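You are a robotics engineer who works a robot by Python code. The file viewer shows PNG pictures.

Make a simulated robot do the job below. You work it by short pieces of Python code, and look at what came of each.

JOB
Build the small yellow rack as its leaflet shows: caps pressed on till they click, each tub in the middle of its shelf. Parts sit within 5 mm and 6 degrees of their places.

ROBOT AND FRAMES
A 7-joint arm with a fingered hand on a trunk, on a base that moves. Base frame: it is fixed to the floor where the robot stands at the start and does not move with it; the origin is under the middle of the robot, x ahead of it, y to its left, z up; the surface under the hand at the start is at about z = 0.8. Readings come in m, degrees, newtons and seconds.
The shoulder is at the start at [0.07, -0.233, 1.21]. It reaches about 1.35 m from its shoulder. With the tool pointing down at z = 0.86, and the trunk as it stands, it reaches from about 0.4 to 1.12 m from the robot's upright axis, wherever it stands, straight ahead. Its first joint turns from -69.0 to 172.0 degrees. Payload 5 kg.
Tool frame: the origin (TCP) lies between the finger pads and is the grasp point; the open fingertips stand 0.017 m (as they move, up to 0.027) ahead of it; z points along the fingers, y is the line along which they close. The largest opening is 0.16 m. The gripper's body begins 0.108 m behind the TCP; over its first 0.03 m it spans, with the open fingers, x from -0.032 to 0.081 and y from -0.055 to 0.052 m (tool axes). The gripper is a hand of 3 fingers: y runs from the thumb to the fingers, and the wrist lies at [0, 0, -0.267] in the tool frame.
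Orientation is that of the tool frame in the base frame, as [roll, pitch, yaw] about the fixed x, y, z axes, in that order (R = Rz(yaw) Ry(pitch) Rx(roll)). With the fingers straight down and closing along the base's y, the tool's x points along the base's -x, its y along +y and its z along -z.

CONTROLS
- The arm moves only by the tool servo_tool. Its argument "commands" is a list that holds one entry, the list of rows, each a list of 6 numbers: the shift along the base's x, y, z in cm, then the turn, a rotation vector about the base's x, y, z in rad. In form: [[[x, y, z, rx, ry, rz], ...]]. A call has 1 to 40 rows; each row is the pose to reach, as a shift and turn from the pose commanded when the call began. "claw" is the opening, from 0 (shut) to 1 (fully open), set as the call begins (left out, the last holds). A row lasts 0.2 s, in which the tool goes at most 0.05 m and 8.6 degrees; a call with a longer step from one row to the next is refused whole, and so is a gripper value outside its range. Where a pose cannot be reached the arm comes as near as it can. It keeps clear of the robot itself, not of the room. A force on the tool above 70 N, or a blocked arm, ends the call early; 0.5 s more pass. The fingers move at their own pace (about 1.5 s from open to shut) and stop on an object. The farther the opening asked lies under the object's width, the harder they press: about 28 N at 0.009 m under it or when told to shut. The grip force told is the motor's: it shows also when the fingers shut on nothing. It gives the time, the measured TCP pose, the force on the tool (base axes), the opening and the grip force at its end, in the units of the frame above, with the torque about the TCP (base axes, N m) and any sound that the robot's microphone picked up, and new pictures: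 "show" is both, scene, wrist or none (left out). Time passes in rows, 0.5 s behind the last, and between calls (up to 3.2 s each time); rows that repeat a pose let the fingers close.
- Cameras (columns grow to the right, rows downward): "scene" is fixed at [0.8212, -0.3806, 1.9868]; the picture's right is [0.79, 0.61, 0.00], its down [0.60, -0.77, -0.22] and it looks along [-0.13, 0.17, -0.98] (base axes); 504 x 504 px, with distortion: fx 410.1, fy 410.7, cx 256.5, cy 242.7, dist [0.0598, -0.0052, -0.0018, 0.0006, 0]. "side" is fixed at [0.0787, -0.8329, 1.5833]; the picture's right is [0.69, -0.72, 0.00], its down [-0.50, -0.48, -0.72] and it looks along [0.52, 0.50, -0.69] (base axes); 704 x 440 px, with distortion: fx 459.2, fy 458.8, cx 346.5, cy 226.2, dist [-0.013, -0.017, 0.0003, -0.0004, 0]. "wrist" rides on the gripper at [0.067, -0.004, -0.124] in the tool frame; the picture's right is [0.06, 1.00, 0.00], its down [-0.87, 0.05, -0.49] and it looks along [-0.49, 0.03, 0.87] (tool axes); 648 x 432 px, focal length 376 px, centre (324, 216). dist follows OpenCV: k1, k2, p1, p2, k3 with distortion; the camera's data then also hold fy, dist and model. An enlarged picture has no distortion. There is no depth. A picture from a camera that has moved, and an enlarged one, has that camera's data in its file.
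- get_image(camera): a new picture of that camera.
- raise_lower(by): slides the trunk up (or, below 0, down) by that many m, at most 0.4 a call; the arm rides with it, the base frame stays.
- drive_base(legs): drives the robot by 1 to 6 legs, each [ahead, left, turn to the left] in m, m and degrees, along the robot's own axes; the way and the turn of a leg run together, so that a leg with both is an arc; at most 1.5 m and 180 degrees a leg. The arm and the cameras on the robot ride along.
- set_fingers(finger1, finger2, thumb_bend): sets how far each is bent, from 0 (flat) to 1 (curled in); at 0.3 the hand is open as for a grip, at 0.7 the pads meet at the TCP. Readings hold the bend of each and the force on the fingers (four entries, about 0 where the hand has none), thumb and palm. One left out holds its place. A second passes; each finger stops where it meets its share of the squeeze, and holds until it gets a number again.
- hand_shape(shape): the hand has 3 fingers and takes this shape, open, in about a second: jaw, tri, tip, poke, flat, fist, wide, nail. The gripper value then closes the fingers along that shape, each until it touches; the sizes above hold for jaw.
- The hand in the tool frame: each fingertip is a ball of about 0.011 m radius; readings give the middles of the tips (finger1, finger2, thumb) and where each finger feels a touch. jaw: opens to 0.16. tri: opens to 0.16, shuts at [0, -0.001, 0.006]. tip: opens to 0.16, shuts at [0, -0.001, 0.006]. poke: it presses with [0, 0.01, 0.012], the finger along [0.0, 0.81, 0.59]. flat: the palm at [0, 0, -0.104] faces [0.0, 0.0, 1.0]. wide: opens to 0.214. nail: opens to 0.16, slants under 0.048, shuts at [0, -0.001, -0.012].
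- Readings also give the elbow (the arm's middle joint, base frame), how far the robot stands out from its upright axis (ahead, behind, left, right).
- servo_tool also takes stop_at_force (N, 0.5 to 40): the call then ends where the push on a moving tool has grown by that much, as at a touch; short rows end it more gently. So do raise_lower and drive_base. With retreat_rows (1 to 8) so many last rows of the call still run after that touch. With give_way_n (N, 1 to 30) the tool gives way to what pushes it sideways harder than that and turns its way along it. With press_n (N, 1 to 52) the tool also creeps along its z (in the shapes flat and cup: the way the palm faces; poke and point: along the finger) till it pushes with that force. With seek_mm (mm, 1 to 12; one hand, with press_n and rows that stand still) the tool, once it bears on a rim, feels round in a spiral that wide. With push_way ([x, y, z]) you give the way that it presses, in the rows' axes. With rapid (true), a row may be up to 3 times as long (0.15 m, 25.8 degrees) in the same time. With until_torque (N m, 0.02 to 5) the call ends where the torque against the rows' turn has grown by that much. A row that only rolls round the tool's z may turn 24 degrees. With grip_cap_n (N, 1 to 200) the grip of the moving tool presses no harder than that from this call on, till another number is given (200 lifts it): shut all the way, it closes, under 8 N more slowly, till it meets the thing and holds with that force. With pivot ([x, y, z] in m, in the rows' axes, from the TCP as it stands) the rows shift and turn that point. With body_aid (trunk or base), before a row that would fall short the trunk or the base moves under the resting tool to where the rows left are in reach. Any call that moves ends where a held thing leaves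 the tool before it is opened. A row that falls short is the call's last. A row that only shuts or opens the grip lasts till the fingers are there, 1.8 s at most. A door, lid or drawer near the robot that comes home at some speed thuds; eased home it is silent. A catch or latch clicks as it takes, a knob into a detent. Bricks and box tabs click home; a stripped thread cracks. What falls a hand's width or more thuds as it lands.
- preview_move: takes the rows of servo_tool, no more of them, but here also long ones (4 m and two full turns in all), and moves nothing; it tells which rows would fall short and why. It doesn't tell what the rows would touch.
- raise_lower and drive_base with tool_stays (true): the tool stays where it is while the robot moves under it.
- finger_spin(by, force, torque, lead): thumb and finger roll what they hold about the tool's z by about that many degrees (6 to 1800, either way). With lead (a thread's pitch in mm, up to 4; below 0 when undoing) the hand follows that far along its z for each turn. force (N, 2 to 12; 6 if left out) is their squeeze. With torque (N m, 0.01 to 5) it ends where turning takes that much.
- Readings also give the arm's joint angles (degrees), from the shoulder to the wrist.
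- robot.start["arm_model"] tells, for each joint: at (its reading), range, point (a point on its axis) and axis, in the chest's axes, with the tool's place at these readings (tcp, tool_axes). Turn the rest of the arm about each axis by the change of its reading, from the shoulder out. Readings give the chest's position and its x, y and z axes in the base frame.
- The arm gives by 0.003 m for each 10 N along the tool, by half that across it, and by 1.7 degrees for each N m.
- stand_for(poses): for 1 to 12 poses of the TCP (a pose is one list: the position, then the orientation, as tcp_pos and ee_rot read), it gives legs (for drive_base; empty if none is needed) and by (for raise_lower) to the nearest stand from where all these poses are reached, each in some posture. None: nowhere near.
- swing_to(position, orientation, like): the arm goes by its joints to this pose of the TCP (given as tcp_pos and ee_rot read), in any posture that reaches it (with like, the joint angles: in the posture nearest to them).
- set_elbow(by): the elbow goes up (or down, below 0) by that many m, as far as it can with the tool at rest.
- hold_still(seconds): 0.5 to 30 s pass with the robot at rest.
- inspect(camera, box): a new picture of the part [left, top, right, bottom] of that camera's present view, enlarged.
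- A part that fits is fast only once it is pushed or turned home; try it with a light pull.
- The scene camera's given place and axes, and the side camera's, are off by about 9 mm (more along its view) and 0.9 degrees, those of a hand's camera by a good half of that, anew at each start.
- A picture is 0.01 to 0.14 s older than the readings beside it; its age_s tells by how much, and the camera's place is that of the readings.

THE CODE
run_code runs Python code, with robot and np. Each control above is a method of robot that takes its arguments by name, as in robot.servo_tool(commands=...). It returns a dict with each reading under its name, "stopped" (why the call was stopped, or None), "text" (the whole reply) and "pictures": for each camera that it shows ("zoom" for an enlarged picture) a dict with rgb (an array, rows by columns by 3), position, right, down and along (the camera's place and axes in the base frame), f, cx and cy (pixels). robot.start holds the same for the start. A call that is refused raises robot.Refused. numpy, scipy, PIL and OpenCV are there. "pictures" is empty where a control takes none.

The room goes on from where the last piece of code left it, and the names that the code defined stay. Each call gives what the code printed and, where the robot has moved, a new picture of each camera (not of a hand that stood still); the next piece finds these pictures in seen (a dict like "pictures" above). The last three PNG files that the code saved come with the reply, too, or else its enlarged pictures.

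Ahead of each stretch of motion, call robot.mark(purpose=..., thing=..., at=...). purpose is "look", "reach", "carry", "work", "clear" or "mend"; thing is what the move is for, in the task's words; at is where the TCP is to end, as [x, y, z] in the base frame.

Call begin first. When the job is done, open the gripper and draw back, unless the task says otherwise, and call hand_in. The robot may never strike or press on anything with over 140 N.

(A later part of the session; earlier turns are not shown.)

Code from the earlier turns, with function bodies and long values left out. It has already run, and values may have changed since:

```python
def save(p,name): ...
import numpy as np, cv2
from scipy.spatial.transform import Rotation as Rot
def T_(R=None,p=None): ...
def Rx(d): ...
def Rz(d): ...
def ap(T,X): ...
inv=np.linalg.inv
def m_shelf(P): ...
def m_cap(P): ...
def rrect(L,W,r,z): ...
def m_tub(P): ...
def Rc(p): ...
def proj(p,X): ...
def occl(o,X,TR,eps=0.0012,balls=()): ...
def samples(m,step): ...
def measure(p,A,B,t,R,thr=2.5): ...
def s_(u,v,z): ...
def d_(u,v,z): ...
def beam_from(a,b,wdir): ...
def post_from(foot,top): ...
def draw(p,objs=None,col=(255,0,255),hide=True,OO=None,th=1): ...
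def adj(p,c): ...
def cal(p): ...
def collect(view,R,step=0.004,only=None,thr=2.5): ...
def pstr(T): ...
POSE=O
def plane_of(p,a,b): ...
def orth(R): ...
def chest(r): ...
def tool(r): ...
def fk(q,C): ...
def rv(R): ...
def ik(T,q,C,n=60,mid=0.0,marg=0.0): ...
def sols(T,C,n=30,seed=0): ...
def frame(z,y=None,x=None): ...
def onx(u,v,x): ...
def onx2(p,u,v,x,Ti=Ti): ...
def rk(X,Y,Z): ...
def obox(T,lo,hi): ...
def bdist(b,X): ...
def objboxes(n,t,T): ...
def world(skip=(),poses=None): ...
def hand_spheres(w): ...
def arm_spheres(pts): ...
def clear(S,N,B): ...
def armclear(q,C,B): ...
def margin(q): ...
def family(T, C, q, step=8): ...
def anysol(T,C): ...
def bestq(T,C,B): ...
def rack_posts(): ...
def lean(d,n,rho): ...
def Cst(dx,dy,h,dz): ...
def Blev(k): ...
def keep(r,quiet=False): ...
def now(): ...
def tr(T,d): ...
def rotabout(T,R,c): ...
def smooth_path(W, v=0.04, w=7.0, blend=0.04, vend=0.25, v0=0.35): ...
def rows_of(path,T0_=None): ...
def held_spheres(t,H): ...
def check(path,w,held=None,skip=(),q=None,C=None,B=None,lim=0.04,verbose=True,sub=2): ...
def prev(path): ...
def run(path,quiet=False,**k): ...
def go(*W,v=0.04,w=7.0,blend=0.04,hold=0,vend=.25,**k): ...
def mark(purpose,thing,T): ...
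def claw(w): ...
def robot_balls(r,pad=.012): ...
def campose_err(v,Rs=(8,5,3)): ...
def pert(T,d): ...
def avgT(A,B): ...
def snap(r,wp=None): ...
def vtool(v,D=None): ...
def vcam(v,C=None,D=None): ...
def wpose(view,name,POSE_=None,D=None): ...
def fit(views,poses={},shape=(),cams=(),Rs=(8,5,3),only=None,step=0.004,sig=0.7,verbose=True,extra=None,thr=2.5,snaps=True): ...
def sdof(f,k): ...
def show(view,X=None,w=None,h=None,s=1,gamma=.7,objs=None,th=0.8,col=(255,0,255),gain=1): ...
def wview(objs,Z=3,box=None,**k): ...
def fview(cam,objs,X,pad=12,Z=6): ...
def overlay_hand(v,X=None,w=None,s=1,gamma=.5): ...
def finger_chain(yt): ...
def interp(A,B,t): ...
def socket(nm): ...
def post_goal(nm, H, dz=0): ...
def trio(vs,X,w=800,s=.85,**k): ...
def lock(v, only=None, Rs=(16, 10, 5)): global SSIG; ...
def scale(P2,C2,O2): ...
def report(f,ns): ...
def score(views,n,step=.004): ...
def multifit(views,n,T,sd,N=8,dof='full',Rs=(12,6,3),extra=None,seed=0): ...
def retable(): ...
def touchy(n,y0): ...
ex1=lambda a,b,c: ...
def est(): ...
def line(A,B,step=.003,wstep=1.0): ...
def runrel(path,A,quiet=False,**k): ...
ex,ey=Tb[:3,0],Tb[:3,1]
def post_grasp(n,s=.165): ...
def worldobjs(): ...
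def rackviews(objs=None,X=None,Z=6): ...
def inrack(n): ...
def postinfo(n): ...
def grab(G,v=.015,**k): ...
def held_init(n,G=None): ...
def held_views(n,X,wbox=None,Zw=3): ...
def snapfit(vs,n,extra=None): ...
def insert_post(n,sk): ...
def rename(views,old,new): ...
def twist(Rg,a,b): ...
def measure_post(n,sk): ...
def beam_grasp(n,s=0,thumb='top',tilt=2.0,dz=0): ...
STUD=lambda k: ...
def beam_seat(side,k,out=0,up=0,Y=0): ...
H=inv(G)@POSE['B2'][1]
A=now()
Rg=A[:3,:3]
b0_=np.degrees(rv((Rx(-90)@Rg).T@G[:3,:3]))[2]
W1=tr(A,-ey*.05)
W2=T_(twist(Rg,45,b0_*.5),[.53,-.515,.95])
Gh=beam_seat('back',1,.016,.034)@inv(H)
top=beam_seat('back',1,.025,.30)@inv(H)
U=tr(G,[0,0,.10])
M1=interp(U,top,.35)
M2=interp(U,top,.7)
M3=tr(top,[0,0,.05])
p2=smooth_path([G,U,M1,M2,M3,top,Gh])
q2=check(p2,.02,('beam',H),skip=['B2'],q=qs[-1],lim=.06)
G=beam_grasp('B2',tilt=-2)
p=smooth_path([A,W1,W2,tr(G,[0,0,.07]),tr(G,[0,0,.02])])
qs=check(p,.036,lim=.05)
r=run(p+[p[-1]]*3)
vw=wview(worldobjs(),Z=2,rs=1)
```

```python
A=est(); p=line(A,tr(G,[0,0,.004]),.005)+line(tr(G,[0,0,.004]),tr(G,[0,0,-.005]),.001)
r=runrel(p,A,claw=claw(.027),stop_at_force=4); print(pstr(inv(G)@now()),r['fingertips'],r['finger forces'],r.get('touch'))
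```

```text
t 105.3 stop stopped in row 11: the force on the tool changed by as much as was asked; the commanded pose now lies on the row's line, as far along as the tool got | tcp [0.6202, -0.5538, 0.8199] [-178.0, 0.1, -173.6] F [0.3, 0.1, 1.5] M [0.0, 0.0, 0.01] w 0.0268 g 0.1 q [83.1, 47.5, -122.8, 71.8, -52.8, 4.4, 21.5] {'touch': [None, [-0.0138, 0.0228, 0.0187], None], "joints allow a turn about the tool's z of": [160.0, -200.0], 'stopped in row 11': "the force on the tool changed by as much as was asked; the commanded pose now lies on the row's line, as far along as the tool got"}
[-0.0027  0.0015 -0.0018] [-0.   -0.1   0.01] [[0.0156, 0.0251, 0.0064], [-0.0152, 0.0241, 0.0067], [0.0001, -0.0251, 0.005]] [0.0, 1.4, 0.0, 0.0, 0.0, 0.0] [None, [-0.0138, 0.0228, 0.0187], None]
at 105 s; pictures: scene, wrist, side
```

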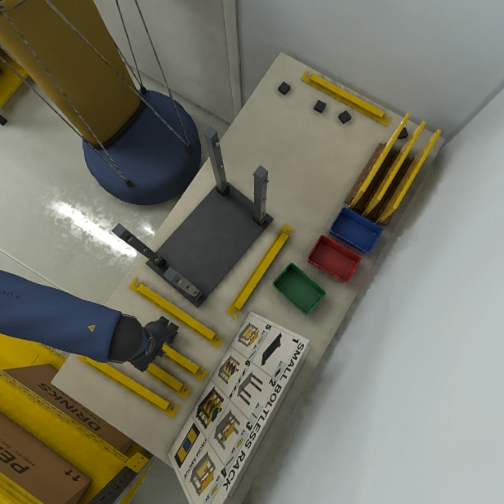

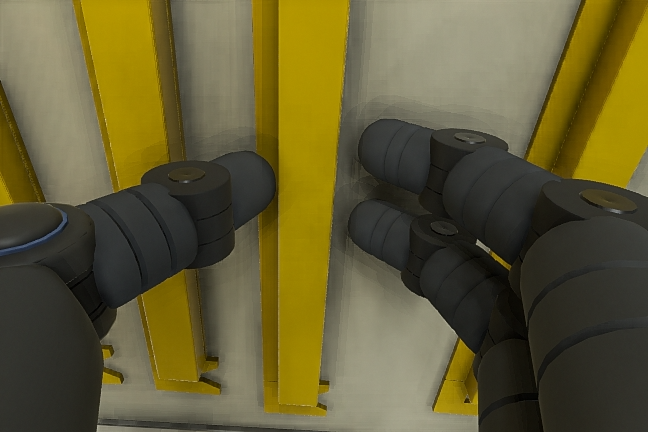

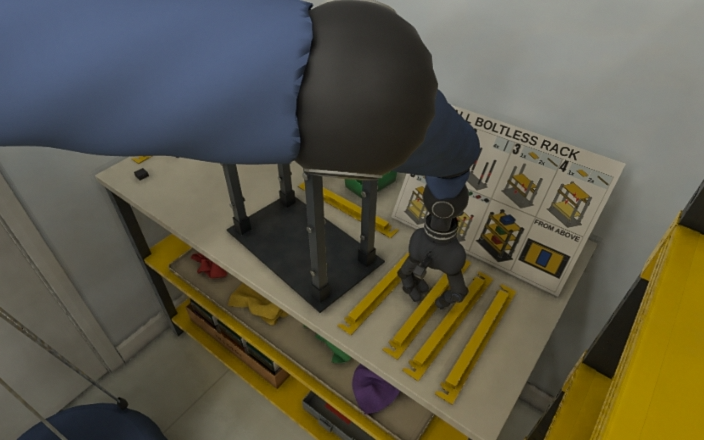

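```python
A=now(); c=ap(A,[0,.023,.018]); B_=rotabout(A,Rot.from_rotvec(POSE['B2'][1][:3,0]*np.radians(2.3)).as_matrix(),c); B_=tr(B_,POSE['B2'][1][:3,2]*.001)
p=line(A,B_,wstep=.8); r=runrel(p+[p[-1]]*2,A,press_n=7); print(r['fingertips'],r['finger forces'],r.get('touch'))
print(pstr(inv(POSE['B2'][1])@now()))
```

```text
t 106.6 stop None | tcp [0.6198, -0.5568, 0.8177] [180.0, 0.1, -173.7] F [0.4, 1.4, 8.5] M [-0.01, -0.02, 0.04] w 0.028 g 0.0 q [82.5, 48.0, -122.3, 70.5, -52.2, 6.8, 20.1] {'mean force': [-0.33, 1.39, 7.07], 'touch': [[0.0172, 0.0229, 0.0184], [-0.0135, 0.0227, 0.0182], [0.0006, -0.0267, 0.0177]], "joints allow a turn about the tool's z of": [170.0, -200.0]}
[[0.0149, 0.0245, 0.0058], [-0.0154, 0.0249, 0.0064], [-0.0002, -0.0257, 0.0047]] [0.5, 3.2, 0.0, 0.0, 4.7, 0.0] [[0.0172, 0.0229, 0.0184], [-0.0135, 0.0227, 0.0182], [0.0006, -0.0267, 0.0177]]
[ 0.0019  0.0173 -0.0197] [ -90.      0.11 -179.9 ]
at 107 s; pictures: scene, wrist, side
```

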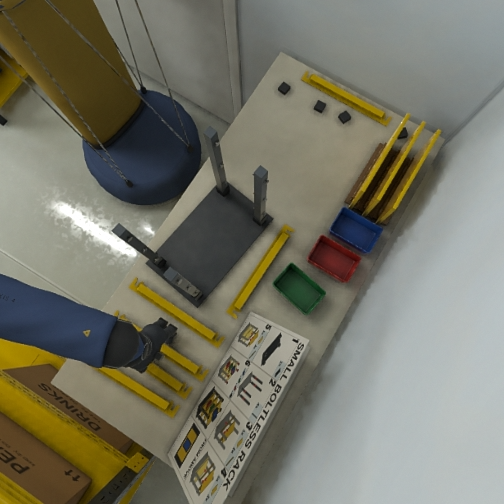

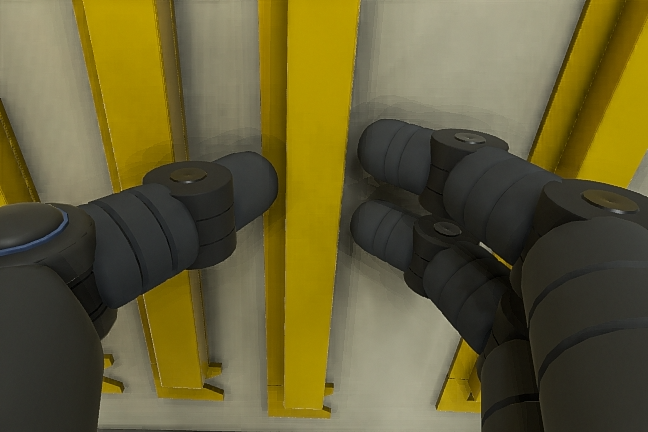

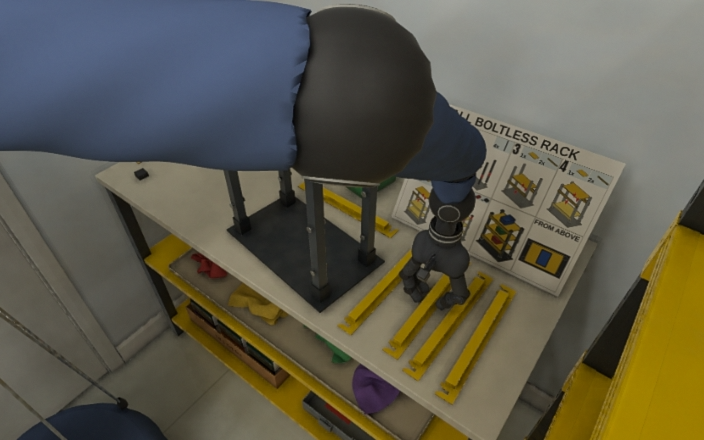

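```python
r=run([now()],claw=0.0); print(r['fingertips'],r['finger forces'],r.get('touch'))
print(pstr(inv(POSE['B2'][1])@now()))
H=held_init('B2')
vw=wview([k for k in worldobjs() if k!='B2']+['hB2'],Z=3,box=[200,0,440,432]); multifit([vw],'hB2',H,[.001,.001,.001,.02,.004,.004],N=5)
print('ledge centre in tool',ap(POSE['hB2'][1],[0,.01475,-.0199]),POSE['hB2'][1][:3,:3].T)
save(show(vw,s=.7),'l1.png')
```

```text
t 107.3 stop None | tcp [0.6201, -0.5574, 0.8183] [-179.9, 0.1, -173.7] F [0.6, -1.0, 9.2] M [-0.09, 0.03, -0.02] w 0.0189 g 0.1 q [82.5, 47.9, -122.3, 70.5, -52.3, 6.6, 20.2] {'mean force': [0.21, -0.01, 8.88], 'touch': [[0.0161, 0.0146, 0.0147], [-0.0142, 0.0135, 0.011], [0.0001, -0.0209, 0.0178]], "joints allow a turn about the tool's z of": [170.0, -200.0]}
[[0.0159, 0.0203, 0.0059], [-0.0155, 0.0206, 0.0059], [-0.0001, -0.0214, 0.0049]] [3.6, 0.8, 0.0, 0.0, 6.8, 0.1] [[0.0161, 0.0146, 0.0147], [-0.0142, 0.0135, 0.011], [0.0001, -0.0209, 0.0178]]
[ 0.0022  0.0179 -0.0191] [ -89.9     0.11 -179.9 ]
fit  wr:65/0.20
hB2 scores [29, 29, 29, 29, 25] [ 0.0052 -0.0193  0.0167] [-89.11  -0.12 179.91] [2.16 0.1  0.97 0.76 0.48 0.07]
ledge centre in tool [0.0052 0.0004 0.0016] [[-1.      0.0015  0.0021]
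 [-0.0021 -0.0156 -0.9999]
 [-0.0015 -0.9999  0.0156]]
at 107 s; pictures: scene, wrist, side, l1.png
```

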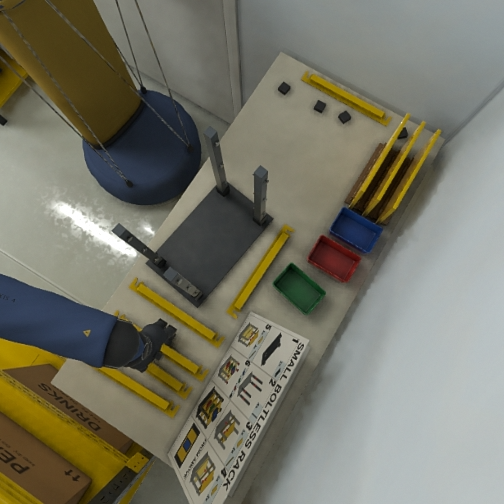

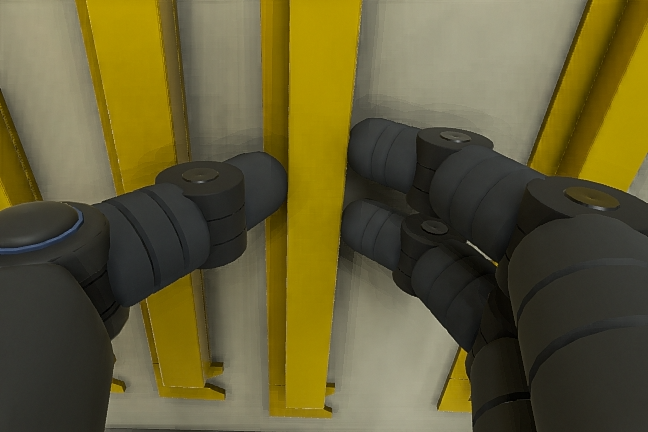

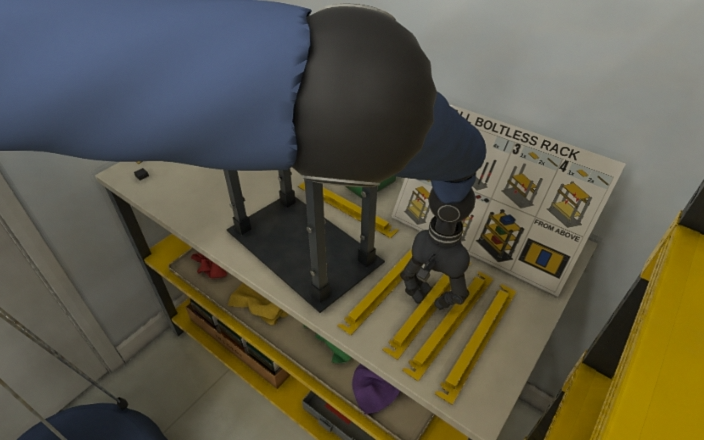

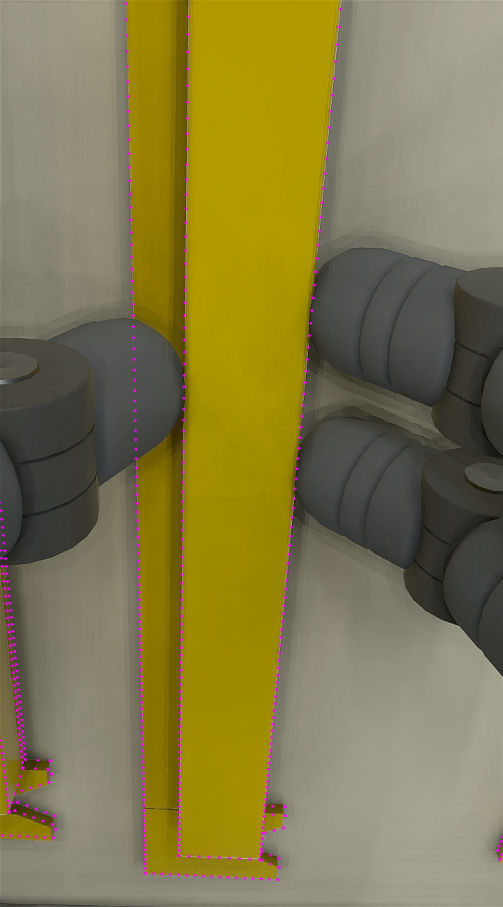

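```python
r=keep(robot.hold_still(seconds=0.6)); print(r['fingertips'],r['finger forces'],r.get('touch'),r['bend'])
```

```text
t 107.9 stop None | tcp [0.621, -0.5573, 0.8187] [-179.7, 0.0, -173.8] F [-0.6, -2.8, 6.8] M [-0.21, -0.01, -0.01] w 0.0181 g 28.2 q [82.6, 47.9, -122.4, 70.5, -52.4, 6.4, 20.3] {'mean force': [0.43, -2.95, 9.21], 'touch': [[0.0154, 0.0122, 0.0062], [-0.0149, 0.0124, 0.006], [0.0, -0.0127, 0.0091]]}
[[0.0146, 0.0211, 0.0056], [-0.0151, 0.0212, 0.0057], [0.0006, -0.017, 0.0034]] [4.3, 4.4, 0.1, 0.0, 17.6, 0.0] [[0.0154, 0.0122, 0.0062], [-0.0149, 0.0124, 0.006], [0.0, -0.0127, 0.0091]] [0.65, 0.65, 0.67]
at 108 s; pictures: scene, wrist, side
```

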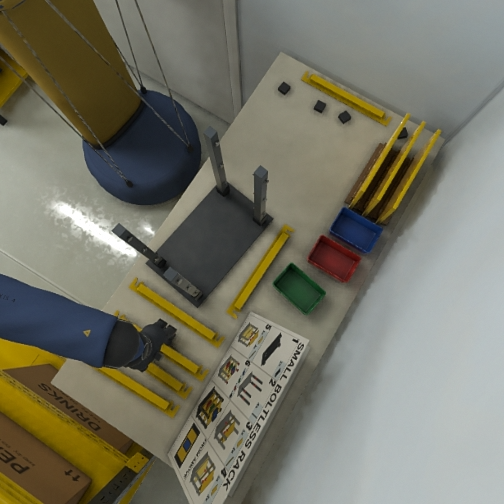

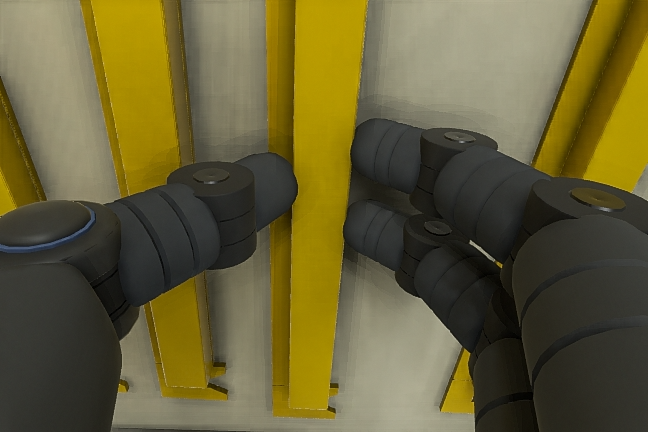

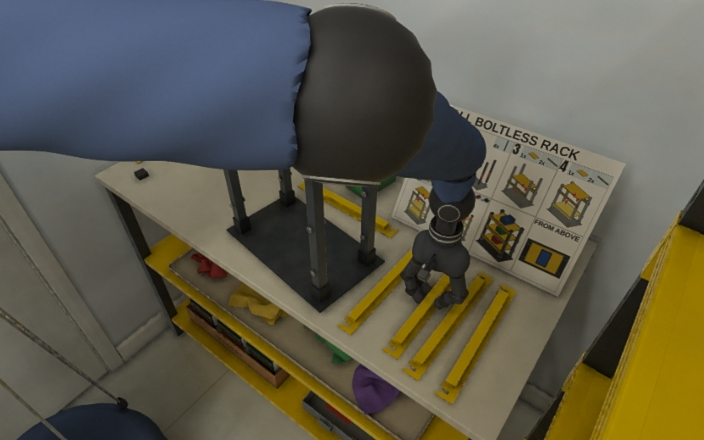

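```python
mark('carry','beam',beam_seat('back',1)@inv(H))
A=now(); p=smooth_path([A,tr(A,[0,0,.06])],v=.015); r=run(p); print(r['fingertips'],r['finger forces'],r.get('touch'))
def beam_report(n):
    H=POSE[n][1]; print('ledge face centre in tool',(ap(H,[0,.01475,-.0199])*1000).round(1),'axes',H[:3,:3].T.round(3).tolist())
def measure_beam(n,fixed=True,N=5,sd=[.001,.001,.001,.03,.006,.006],wbox=[200,0,440,432],cams=('scene','side')):
    H=POSE['h'+n][1]; pe=ap(now()@H,[[-.155,0,0],[.155,0,0],[-.155,0,-.04],[.155,0,-.04]]); ob=[k for k in worldobjs() if k!=n]+['h'+n]
    vs=[wview(ob,Z=3,box=wbox)]+([fview(c,ob,pe,pad=8) for c in cams] if fixed else [])
    multifit(vs,'h'+n,H,sd,N=N); f=fit(vs,{'h'+n:'full'},only=['h'+n],Rs=(4,3,2.5)); beam_report('h'+n)
    print('true-tcp',((est()[:3,3]-now()[:3,3])*1000).round(1))
    im=show(vs[0]); im=cv2.resize(im,(int(im.shape[1]*700/im.shape[0]),700),interpolation=cv2.INTER_AREA)
    save(np.hstack([show(v,pe.mean(0),w_,w_,700/w_)[:700,:700] for v,w_ in zip(vs[1:],(875,1000))]+[im]),'l1.png'); return vs
POSE['hB2'][1]=tr(H,[0,.002,0]); vs=measure_beam('B2')
```

```text
t 109.6 stop None | tcp [0.619, -0.557, 0.8745] [179.8, 0.1, -173.7] F [-0.3, 0.4, -1.1] M [-0.01, -0.02, 0.0] w 0.0183 g 27.7 q [86.8, 50.7, -121.0, 75.2, -56.8, 5.9, 20.5] {'touch': [[0.0142, 0.0122, 0.0059], [-0.0149, 0.0123, 0.0059], [-0.0008, -0.0088, 0.0046]], "joints allow a turn about the tool's z of": [160.0, -200.0]}
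[[0.0158, 0.0197, 0.0053], [-0.0149, 0.02, 0.0057], [0.0002, -0.0162, 0.0037]] [12.3, 12.4, 0.0, 0.0, 29.2, 0.0] [[0.0142, 0.0122, 0.0059], [-0.0149, 0.0123, 0.0059], [-0.0008, -0.0088, 0.0046]]
fit  wr:42/0.54 sc:65/0.39 si:80/0.24
hB2 scores [106, 106, 106, 106, 104] [ 0.0028 -0.0171  0.0169] [-89.8   -0.04 179.7 ] [0.21 0.09 0.28 0.56 0.08 0.06]
fit  wr:62/0.38 sc:70/0.38 si:80/0.22
ledge face centre in tool [2.9 2.  2.4] axes [[-1.0, 0.004, -0.001], [0.001, -0.012, -1.0], [-0.004, -1.0, 0.012]]
true-tcp [0.8 0.5 0.3]
at 110 s; pictures: scene, wrist, side, l1.png
```

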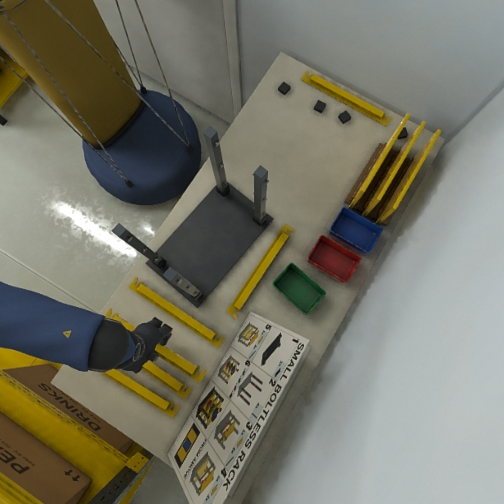

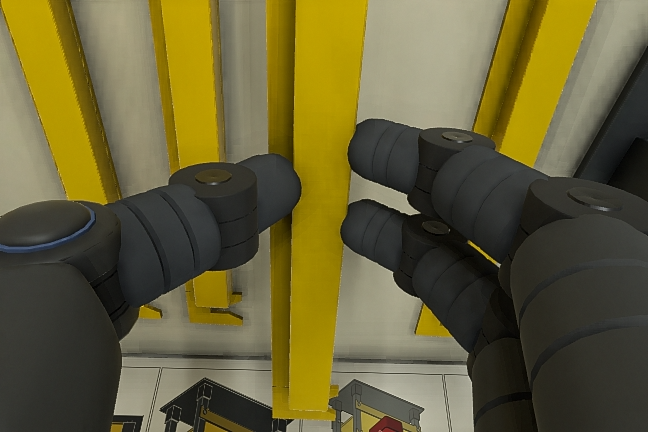

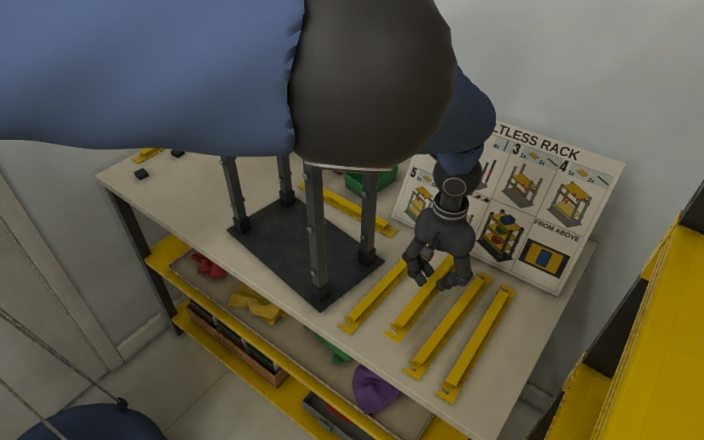

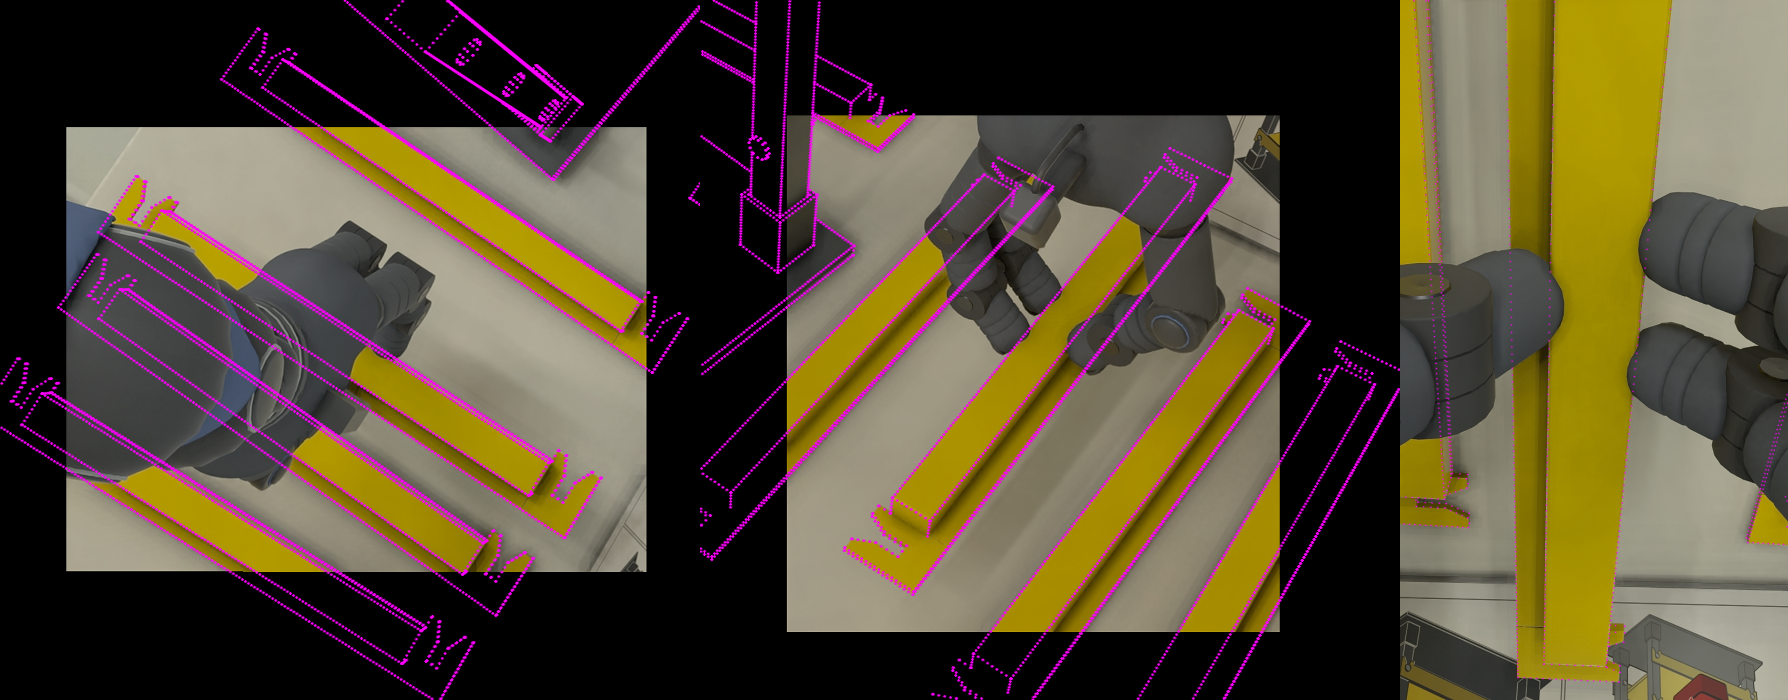

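```python
CM=dict(T=est())
def cmd(): return CM['T']
def err(T=None):
    T=now() if T is None else T; return (T[:3,3]-cmd()[:3,3])*1000,np.degrees(rv(T[:3,:3]@cmd()[:3,:3].T))
def sync(g=0.5,T=None): CM['T']=interp(cmd(),now() if T is None else T,g)
def mv(path,quiet=False,**k):
    # rows from the tracked commanded pose
    while True:
        A=cmd(); r=robot.servo_tool(commands=[rows_of(path[:40],A)],**k); keep(r,True)
        if r['stopped'] or 'press_n' in k or 'give_way_n' in k:
            seq=[A]+list(path[:40]); X=now()[:3,3]; best=(9,None)
            import re; m=re.search(r'row (\d+)',r['stopped'] or ''); last=int(m.group(1)) if m else len(seq)-1
            for a,b in list(zip(seq[:-1],seq[1:]))[max(0,last-8):last]:
                d=b[:3,3]-a[:3,3]; t=np.clip((X-a[:3,3])@d/(d@d+1e-12),0,1); T=interp(a,b,t); e=np.linalg.norm(T[:3,3]-X)
                if e<best[0]: best=(e,T)
            CM['T']=best[1] if (best[0]<.005 and 'press_n' not in k and 'give_way_n' not in k) else now()
        else: CM['T']=path[:40][-1]
        if not quiet:
            known={'stopped','text','time_s','tcp_pos','ee_rot','wrist_force','torque','width','grip_force','shape','bend','finger forces','fingertips','joint angles','elbow','trunk travel left (down, up)','robot x, y, heading','stands out','chest position','chest axes','pictures',"joints allow a turn about the tool's z of"}
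            e=err(); print('t',r['time_s'],'stop',r['stopped'],'| tcp',r['tcp_pos'],'err',e[0].round(1),e[1].round(2),'F',r['wrist_force'],'M',r['torque'],'w',r['width'],'g',r['grip_force'],'q',np.round(r['joint angles']).astype(int).tolist(),{a:b for a,b in r.items() if a not in known and not a.startswith('stopped')})
        if len(path)<=40 or r['stopped']: return r
        path=path[40:]
def prev(path):
    pp=path if len(path)<=40 else path[1::2][:39]+[path[-1]]
    t=robot.preview_move(commands=[rows_of(pp,cmd())])['text']; print('preview:',t.split('\nfingertips')[0]); return 'every row is in reach' in t
H=POSE['hB2'][1]; A=cmd()
Gh=beam_seat('back',1,.016,.034)@inv(H); top=beam_seat('back',1,.025,.29)@inv(H)
U=tr(A,[0,0,.05]); M1=interp(U,top,.35); M1[:3,3]=[.67,-.58,1.11]; M2=interp(U,top,.72); M2[:3,3]=[.68,-.46,1.27]; M3=interp(U,top,.97); M3[:3,3]=top[:3,3]+[0.01,0,.07]
p=smooth_path([A,U,M1,M2,M3,top,Gh]); q2=check(p,.02,('beam',H),skip=['B2'],lim=.06); okk=prev(p)
def clearlist(path,w,held,skip,parts=('held',)):
    B=world(skip); HS,HN=hand_spheres(w)
    if held: Hs=held_spheres(*held); HS=np.r_[HS,Hs]; HN=HN+['held']*len(Hs)
    out=[]
    for i,T in enumerate(path):
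        c=clear(np.c_[ap(T,HS[:,:3]),HS[:,3]],HN,B); c={k:v for k,v in c.items() if k in parts}
        if c: k=min(c,key=lambda a:c[a][0]); out.append('%d:%s/%s %d'%(i,k,c[k][1],c[k][0]*1000))
    print('  '.join(out))
clearlist(p,.02,('beam',H),['B2'],('held','tip','finger','palm','cam'))
```

```text
rows 29 ikbad [] margin 1 q7 -154.0 20.0 qend [  33.   41.  -91.   95.   72.  -27. -140.] {'finger': '44mm P3@16', 'tip': '56mm P3@16', 'held': '7mm P3@28', 'palm': '59mm base@28', 'cam': '34mm P1@23', 'flange': '73mm base@28'}
preview: every row is in reach
0:held/leaf 46  1:held/leaf 62  2:held/leaf 76  3:palm/P3 89  4:palm/P3 86  5:palm/P3 86  6:palm/P3 91  7:palm/P3 92  8:finger/P3 77  9:finger/P3 63  10:finger/P3 52  11:finger/P3 49  12:finger/P3 54  13:finger/P3 63  14:finger/P3 51  15:finger/P3 44  16:finger/P3 49  17:finger/P3 68  18:held/P3 68  19:held/P3 49  20:held/P3 22  21:held/P3s2 12  22:held/P3 12  23:held/P3 11  24:held/P3 10  25:held/P3 9  26:held/P3 8  27:held/P3 7  28:held/P3 7
at 110 s; pictures: scene, wrist, side
```

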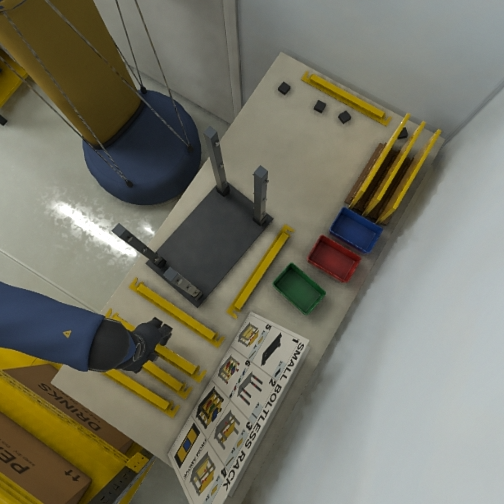

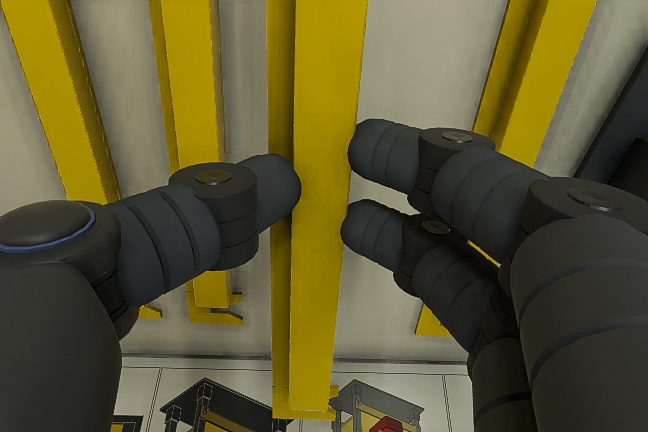

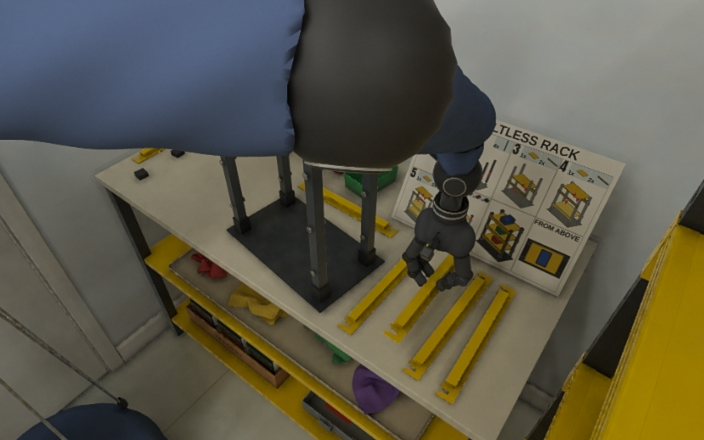

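```python
top=beam_seat('back',1,.04,.32)@inv(H); M3=interp(U,top,.96); M3[:3,3]=top[:3,3]+[0.005,-.02,.04]
p=smooth_path([A,U,M1,M2,M3,top],w=6,vend=.4); check(p,.02,('beam',H),skip=['B2'],lim=.06)
r=mv(p); print(r['elbow'],r['touch'])
```

```text
rows 23 ikbad [] margin 1 q7 -150.0 20.0 qend [  65.   50. -110.  121.   81.  -50. -150.] {'finger': '42mm P3@18', 'tip': '56mm P3@18', 'held': '47mm leaf@0', 'cam': '54mm P1@22'}
t 115.5 stop None | tcp [0.6502, -0.2455, 1.2173] err [ 1.5 -1.1  2.6] [-0.15  0.01 -0.13] F [-0.6, 0.3, -1.4] M [0.01, 0.05, 0.03] w 0.018 g 28.1 q [70, 49, -116, 121, 85, -52, -150] {'touch': [[0.0147, 0.0117, 0.0059], [-0.0151, 0.0118, 0.0055], [0.0004, -0.0074, 0.0043]]}
[0.2534, -0.6331, 1.3606] [[0.0147, 0.0117, 0.0059], [-0.0151, 0.0118, 0.0055], [0.0004, -0.0074, 0.0043]]
at 116 s; pictures: scene, wrist, side
```

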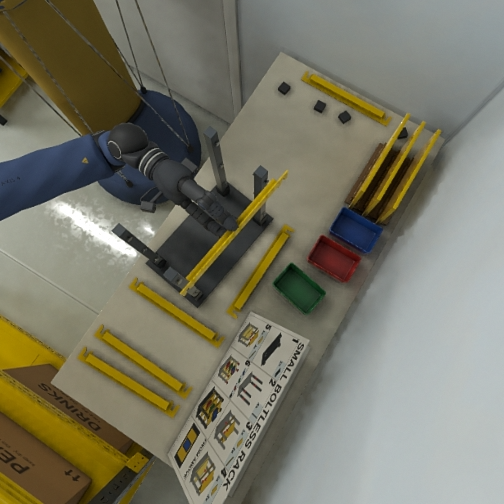

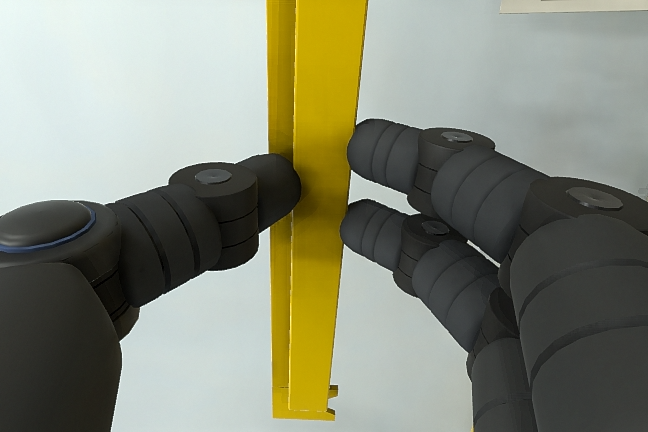

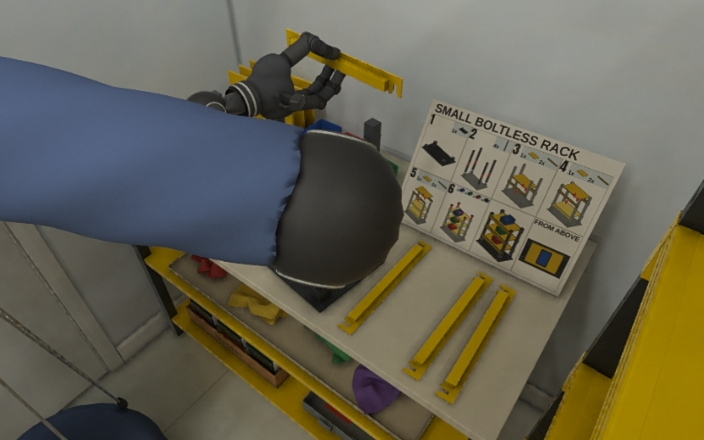

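```python
A=cmd(); Gh=beam_seat('back',1,.018,.034)@inv(H)
p=smooth_path([A,beam_seat('back',1,.035,.08)@inv(H),Gh],vend=.15); check(p,.02,('beam',H),skip=['B2'],lim=.06)
if prev(p): r=mv(p+[p[-1]]*2); print(r['elbow'])
vs=measure_beam('B2'); print('beam in seat frame',pstr(inv(beam_seat('back',1))@est()@POSE['hB2'][1]),'true-cmd',err(est()))
```

```text
rows 10 ikbad [] margin 1 q7 -149.0 -139.0 qend [  35.   41.  -94.   95.   73.  -28. -139.] {'wrist': '79mm table@9', 'finger': '53mm base@9', 'palm': '59mm base@9', 'cam': '34mm P1@8', 'flange': '73mm base@9', 'held': '9mm P3@9'}
preview: every row is in reach
t 118.1 stop None | tcp [0.6275, -0.2433, 0.9301] err [0.8 0.5 1.4] [-0.05  0.01 -0.03] F [0.1, -0.2, -1.6] M [-0.02, 0.08, 0.0] w 0.018 g 28.2 q [33, 42, -90, 96, 72, -26, -140] {'mean force': [0.05, -0.26, -1.48], 'touch': [[0.0145, 0.012, 0.0063], [-0.0155, 0.0122, 0.0061], [0.0009, -0.0072, 0.0046]]}
[0.1274, -0.5769, 1.1342]
fit  wr:62/0.80 sc:143/0.29 si:104/0.48
hB2 scores [207, 207, 207, 207, 207] [ 0.0016 -0.018   0.018 ] [-90.49   0.16 179.85] [0.13 0.1  0.07 0.29 0.04 0.07]
fit  wr:62/0.57 sc:143/0.35 si:104/0.40
ledge face centre in tool [1.5 2.2 3.4] axes [[-1.0, 0.002, -0.003], [0.003, 0.007, -1.0], [-0.002, -1.0, -0.007]]
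true-tcp [ 0.5 -0.2  0.1]
beam in seat frame [ 0.0016 -0.0199  0.0356] [-1.08 -0.15  0.06] true-cmd (array([1.313 , 0.3104, 1.4853]), array([ 0.0036,  0.0346, -0.0153]))
at 118 s; pictures: scene, wrist, side, l1.png
```

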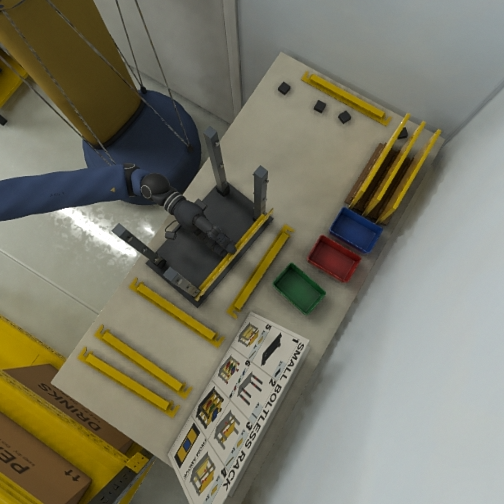

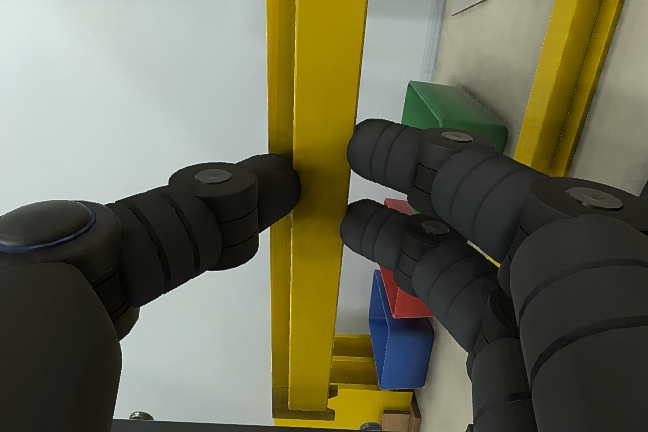

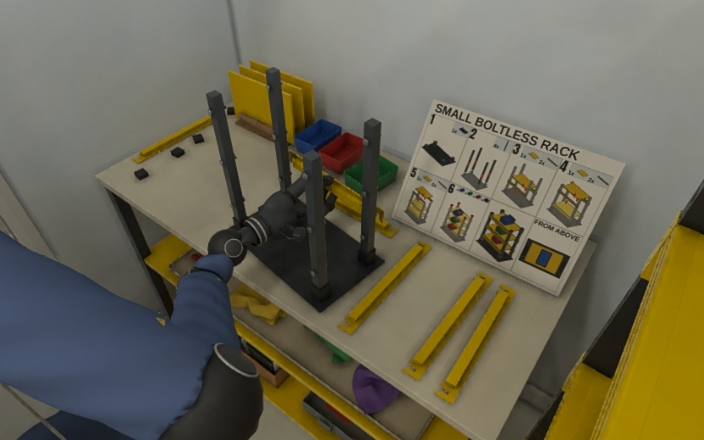

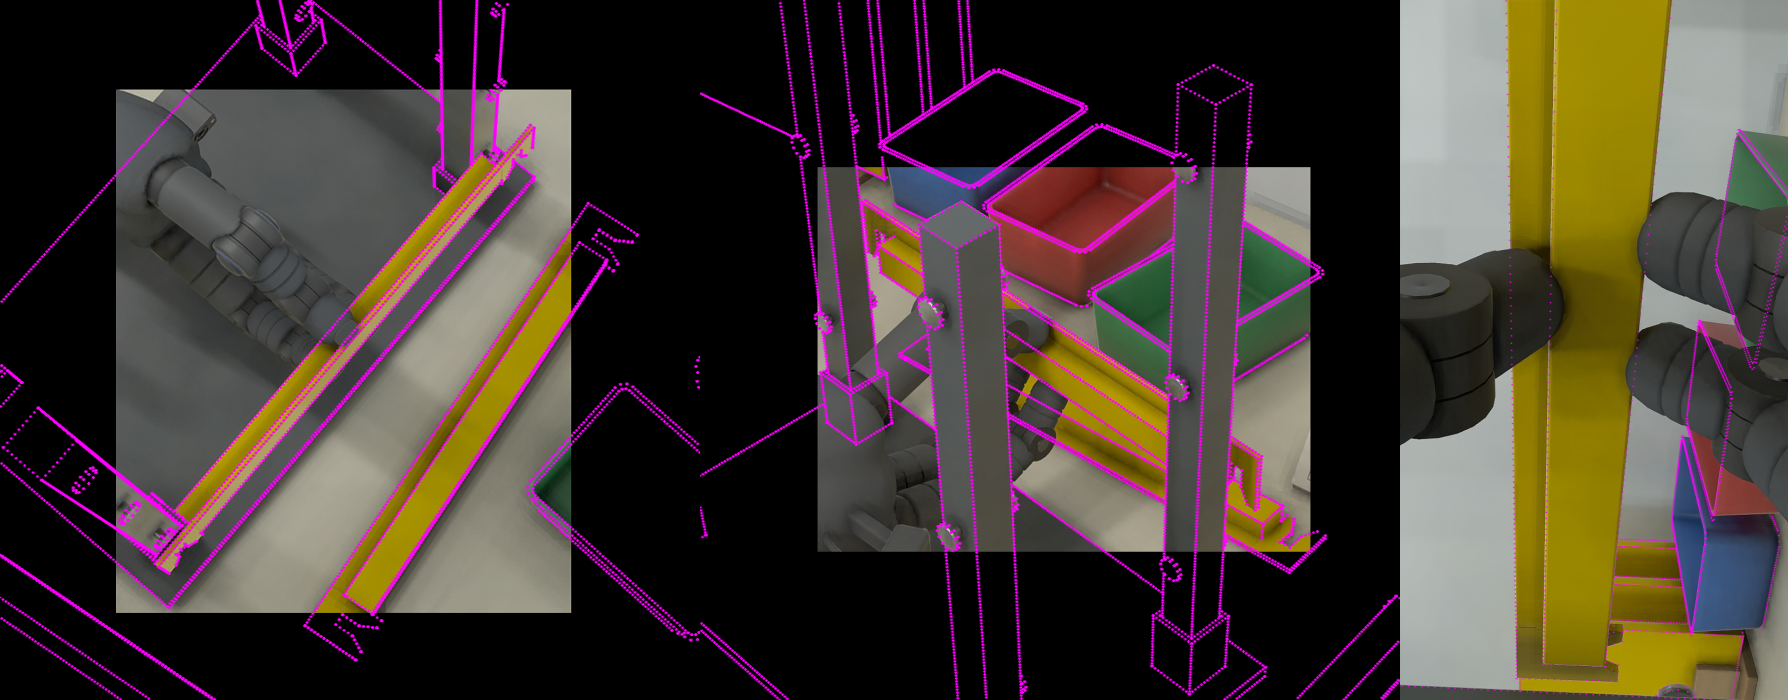

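```python
sync(.75,est()); H=POSE['hB2'][1]
def bg(side,k,out,up,Y=0): return beam_seat(side,k,out,up,Y)@inv(H)
p=line(cmd(),bg('back',1,.012,.032),.003)+line(bg('back',1,.012,.032),bg('back',1,-.0003,.031),.002)
r=mv(p,stop_at_force=3.5); print('beam in seat frame',pstr(inv(beam_seat('back',1))@now()@H))
def endzoom(side,k,name='l1.png',cams=('scene','side'),objs=None,n=None,w=150,up=0):
    ims=[]; vs=[]
    for c in cams:
        row=[]
        for g in(1,-1):
            X=ap(beam_seat(side,k),[g*.14,0,-.015+up]); ob=[a for a in worldobjs() if a!=n]+(['h'+n] if n else [])
            v=fview(c,ob,X); vs.append(v); row.append(show(v,X,w,w,450/w,gamma=.55,objs=objs)[:450,:450])
        ims.append(np.hstack(row))
    save(np.vstack(ims),name); return vs
vs=endzoom('back',1,n='B2',objs=[],up=.015)
f=fit(vs,{'hB2':[]},only=['hB2'],Rs=(6,4,3)); print('beam in seat frame',pstr(inv(beam_seat('back',1))@est()@H))
```

```text
t 120.4 stop None | tcp [0.608, -0.2447, 0.9273] err [ 0.6 -0.1  1.4] [ 0.2  -0.12 -0.06] F [-0.2, -0.6, -1.0] M [0.03, 0.02, 0.06] w 0.018 g 28.4 q [31, 42, -90, 98, 73, -26, -142] {'touch': [[0.0152, 0.012, 0.0056], [-0.0152, 0.0117, 0.0062], [0.0009, -0.0084, 0.0054]]}
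beam in seat frame [-0.0002 -0.0003  0.0324] [-0.11 -0.2  -0.06]
fit  sc:73/0.23 sc:71/0.37 si:43/0.41 si:56/0.47
beam in seat frame [-0.0002 -0.0002  0.0315] [-0.12 -0.22 -0.08]
at 121 s; pictures: scene, wrist, side, l1.png
```

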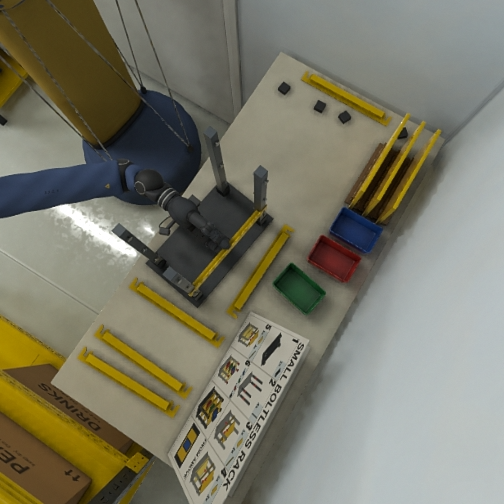

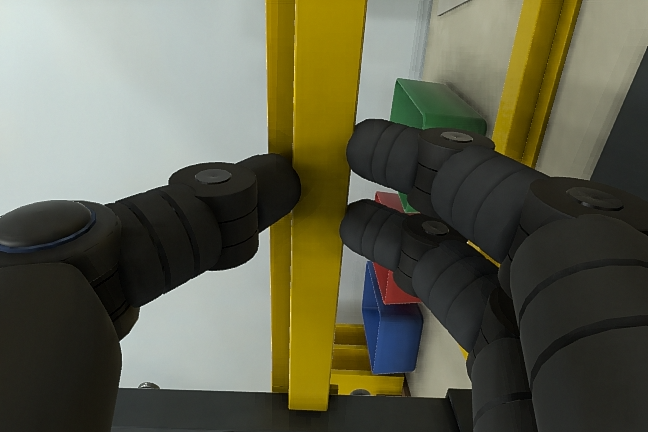

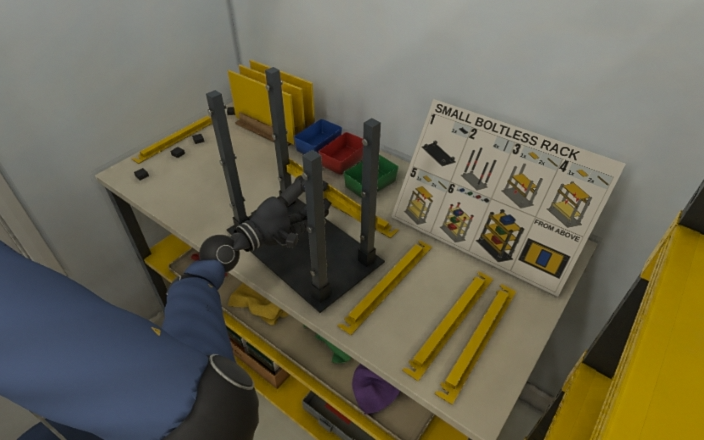

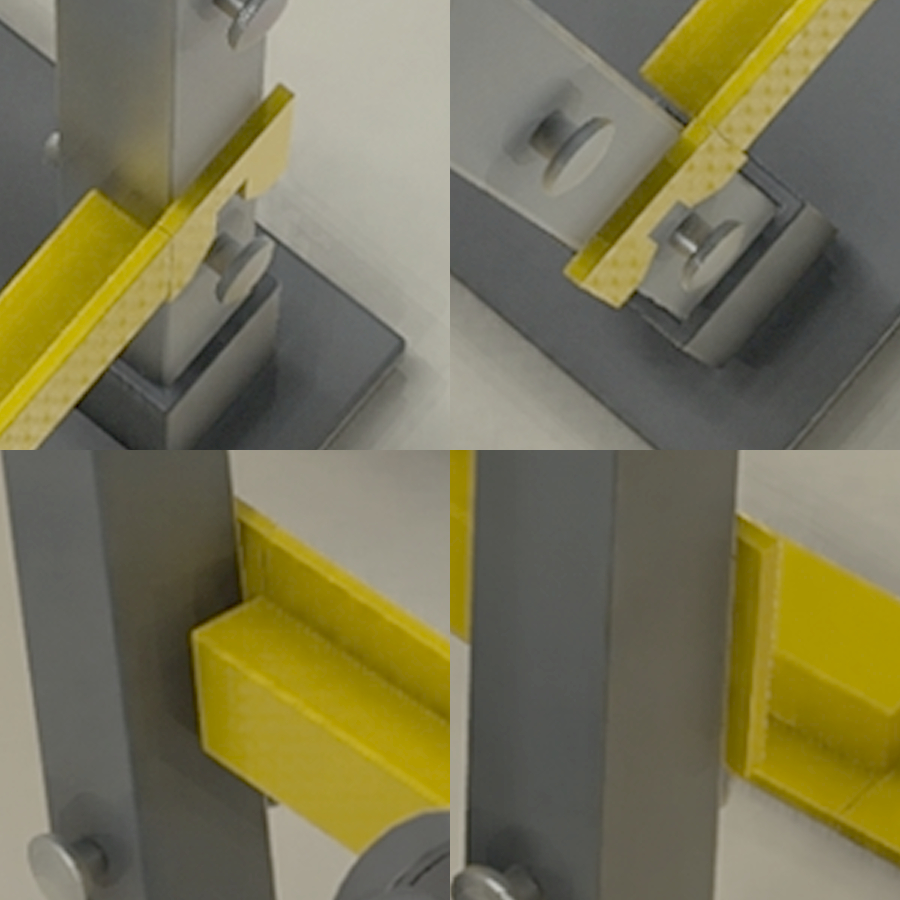

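```python
p=line(cmd(),bg('back',1,-.0002,.004),.003)+line(bg('back',1,-.0002,.004),bg('back',1,0,-.005),.0012)
r=mv(p,stop_at_force=5); print('beam in seat frame',pstr(inv(beam_seat('back',1))@now()@H))
vs=endzoom('back',1,n='B2',objs=[],cams=('scene',))
f=fit(vs,{'hB2':[]},only=['hB2'],Rs=(6,4,3)); print('beam in seat frame',pstr(inv(beam_seat('back',1))@est()@H))
```

```text
t 124.5 stop stopped in row 17: the force on the tool changed by as much as was asked; the commanded pose now lies on the row's line, as far along as the tool got | tcp [0.608, -0.2428, 0.8941] err [0.4 1.8 0. ] [0.01 0.19 0.04] F [0.6, 0.6, -0.2] M [-0.01, 0.0, -0.02] w 0.0181 g 28.0 q [30, 41, -90, 94, 72, -25, -139] {'touch': [[0.0151, 0.0109, 0.005], [-0.0155, 0.011, 0.0052], [-0.0002, -0.009, 0.0048]]}
beam in seat frame [ 0.0018 -0.0003 -0.0008] [ 0.19 -0.    0.04]
fit  sc:68/0.40 sc:70/0.49
beam in seat frame [-0.     -0.0002 -0.0008] [0.2  0.   0.01]
at 125 s; pictures: scene, wrist, side, l1.png
```

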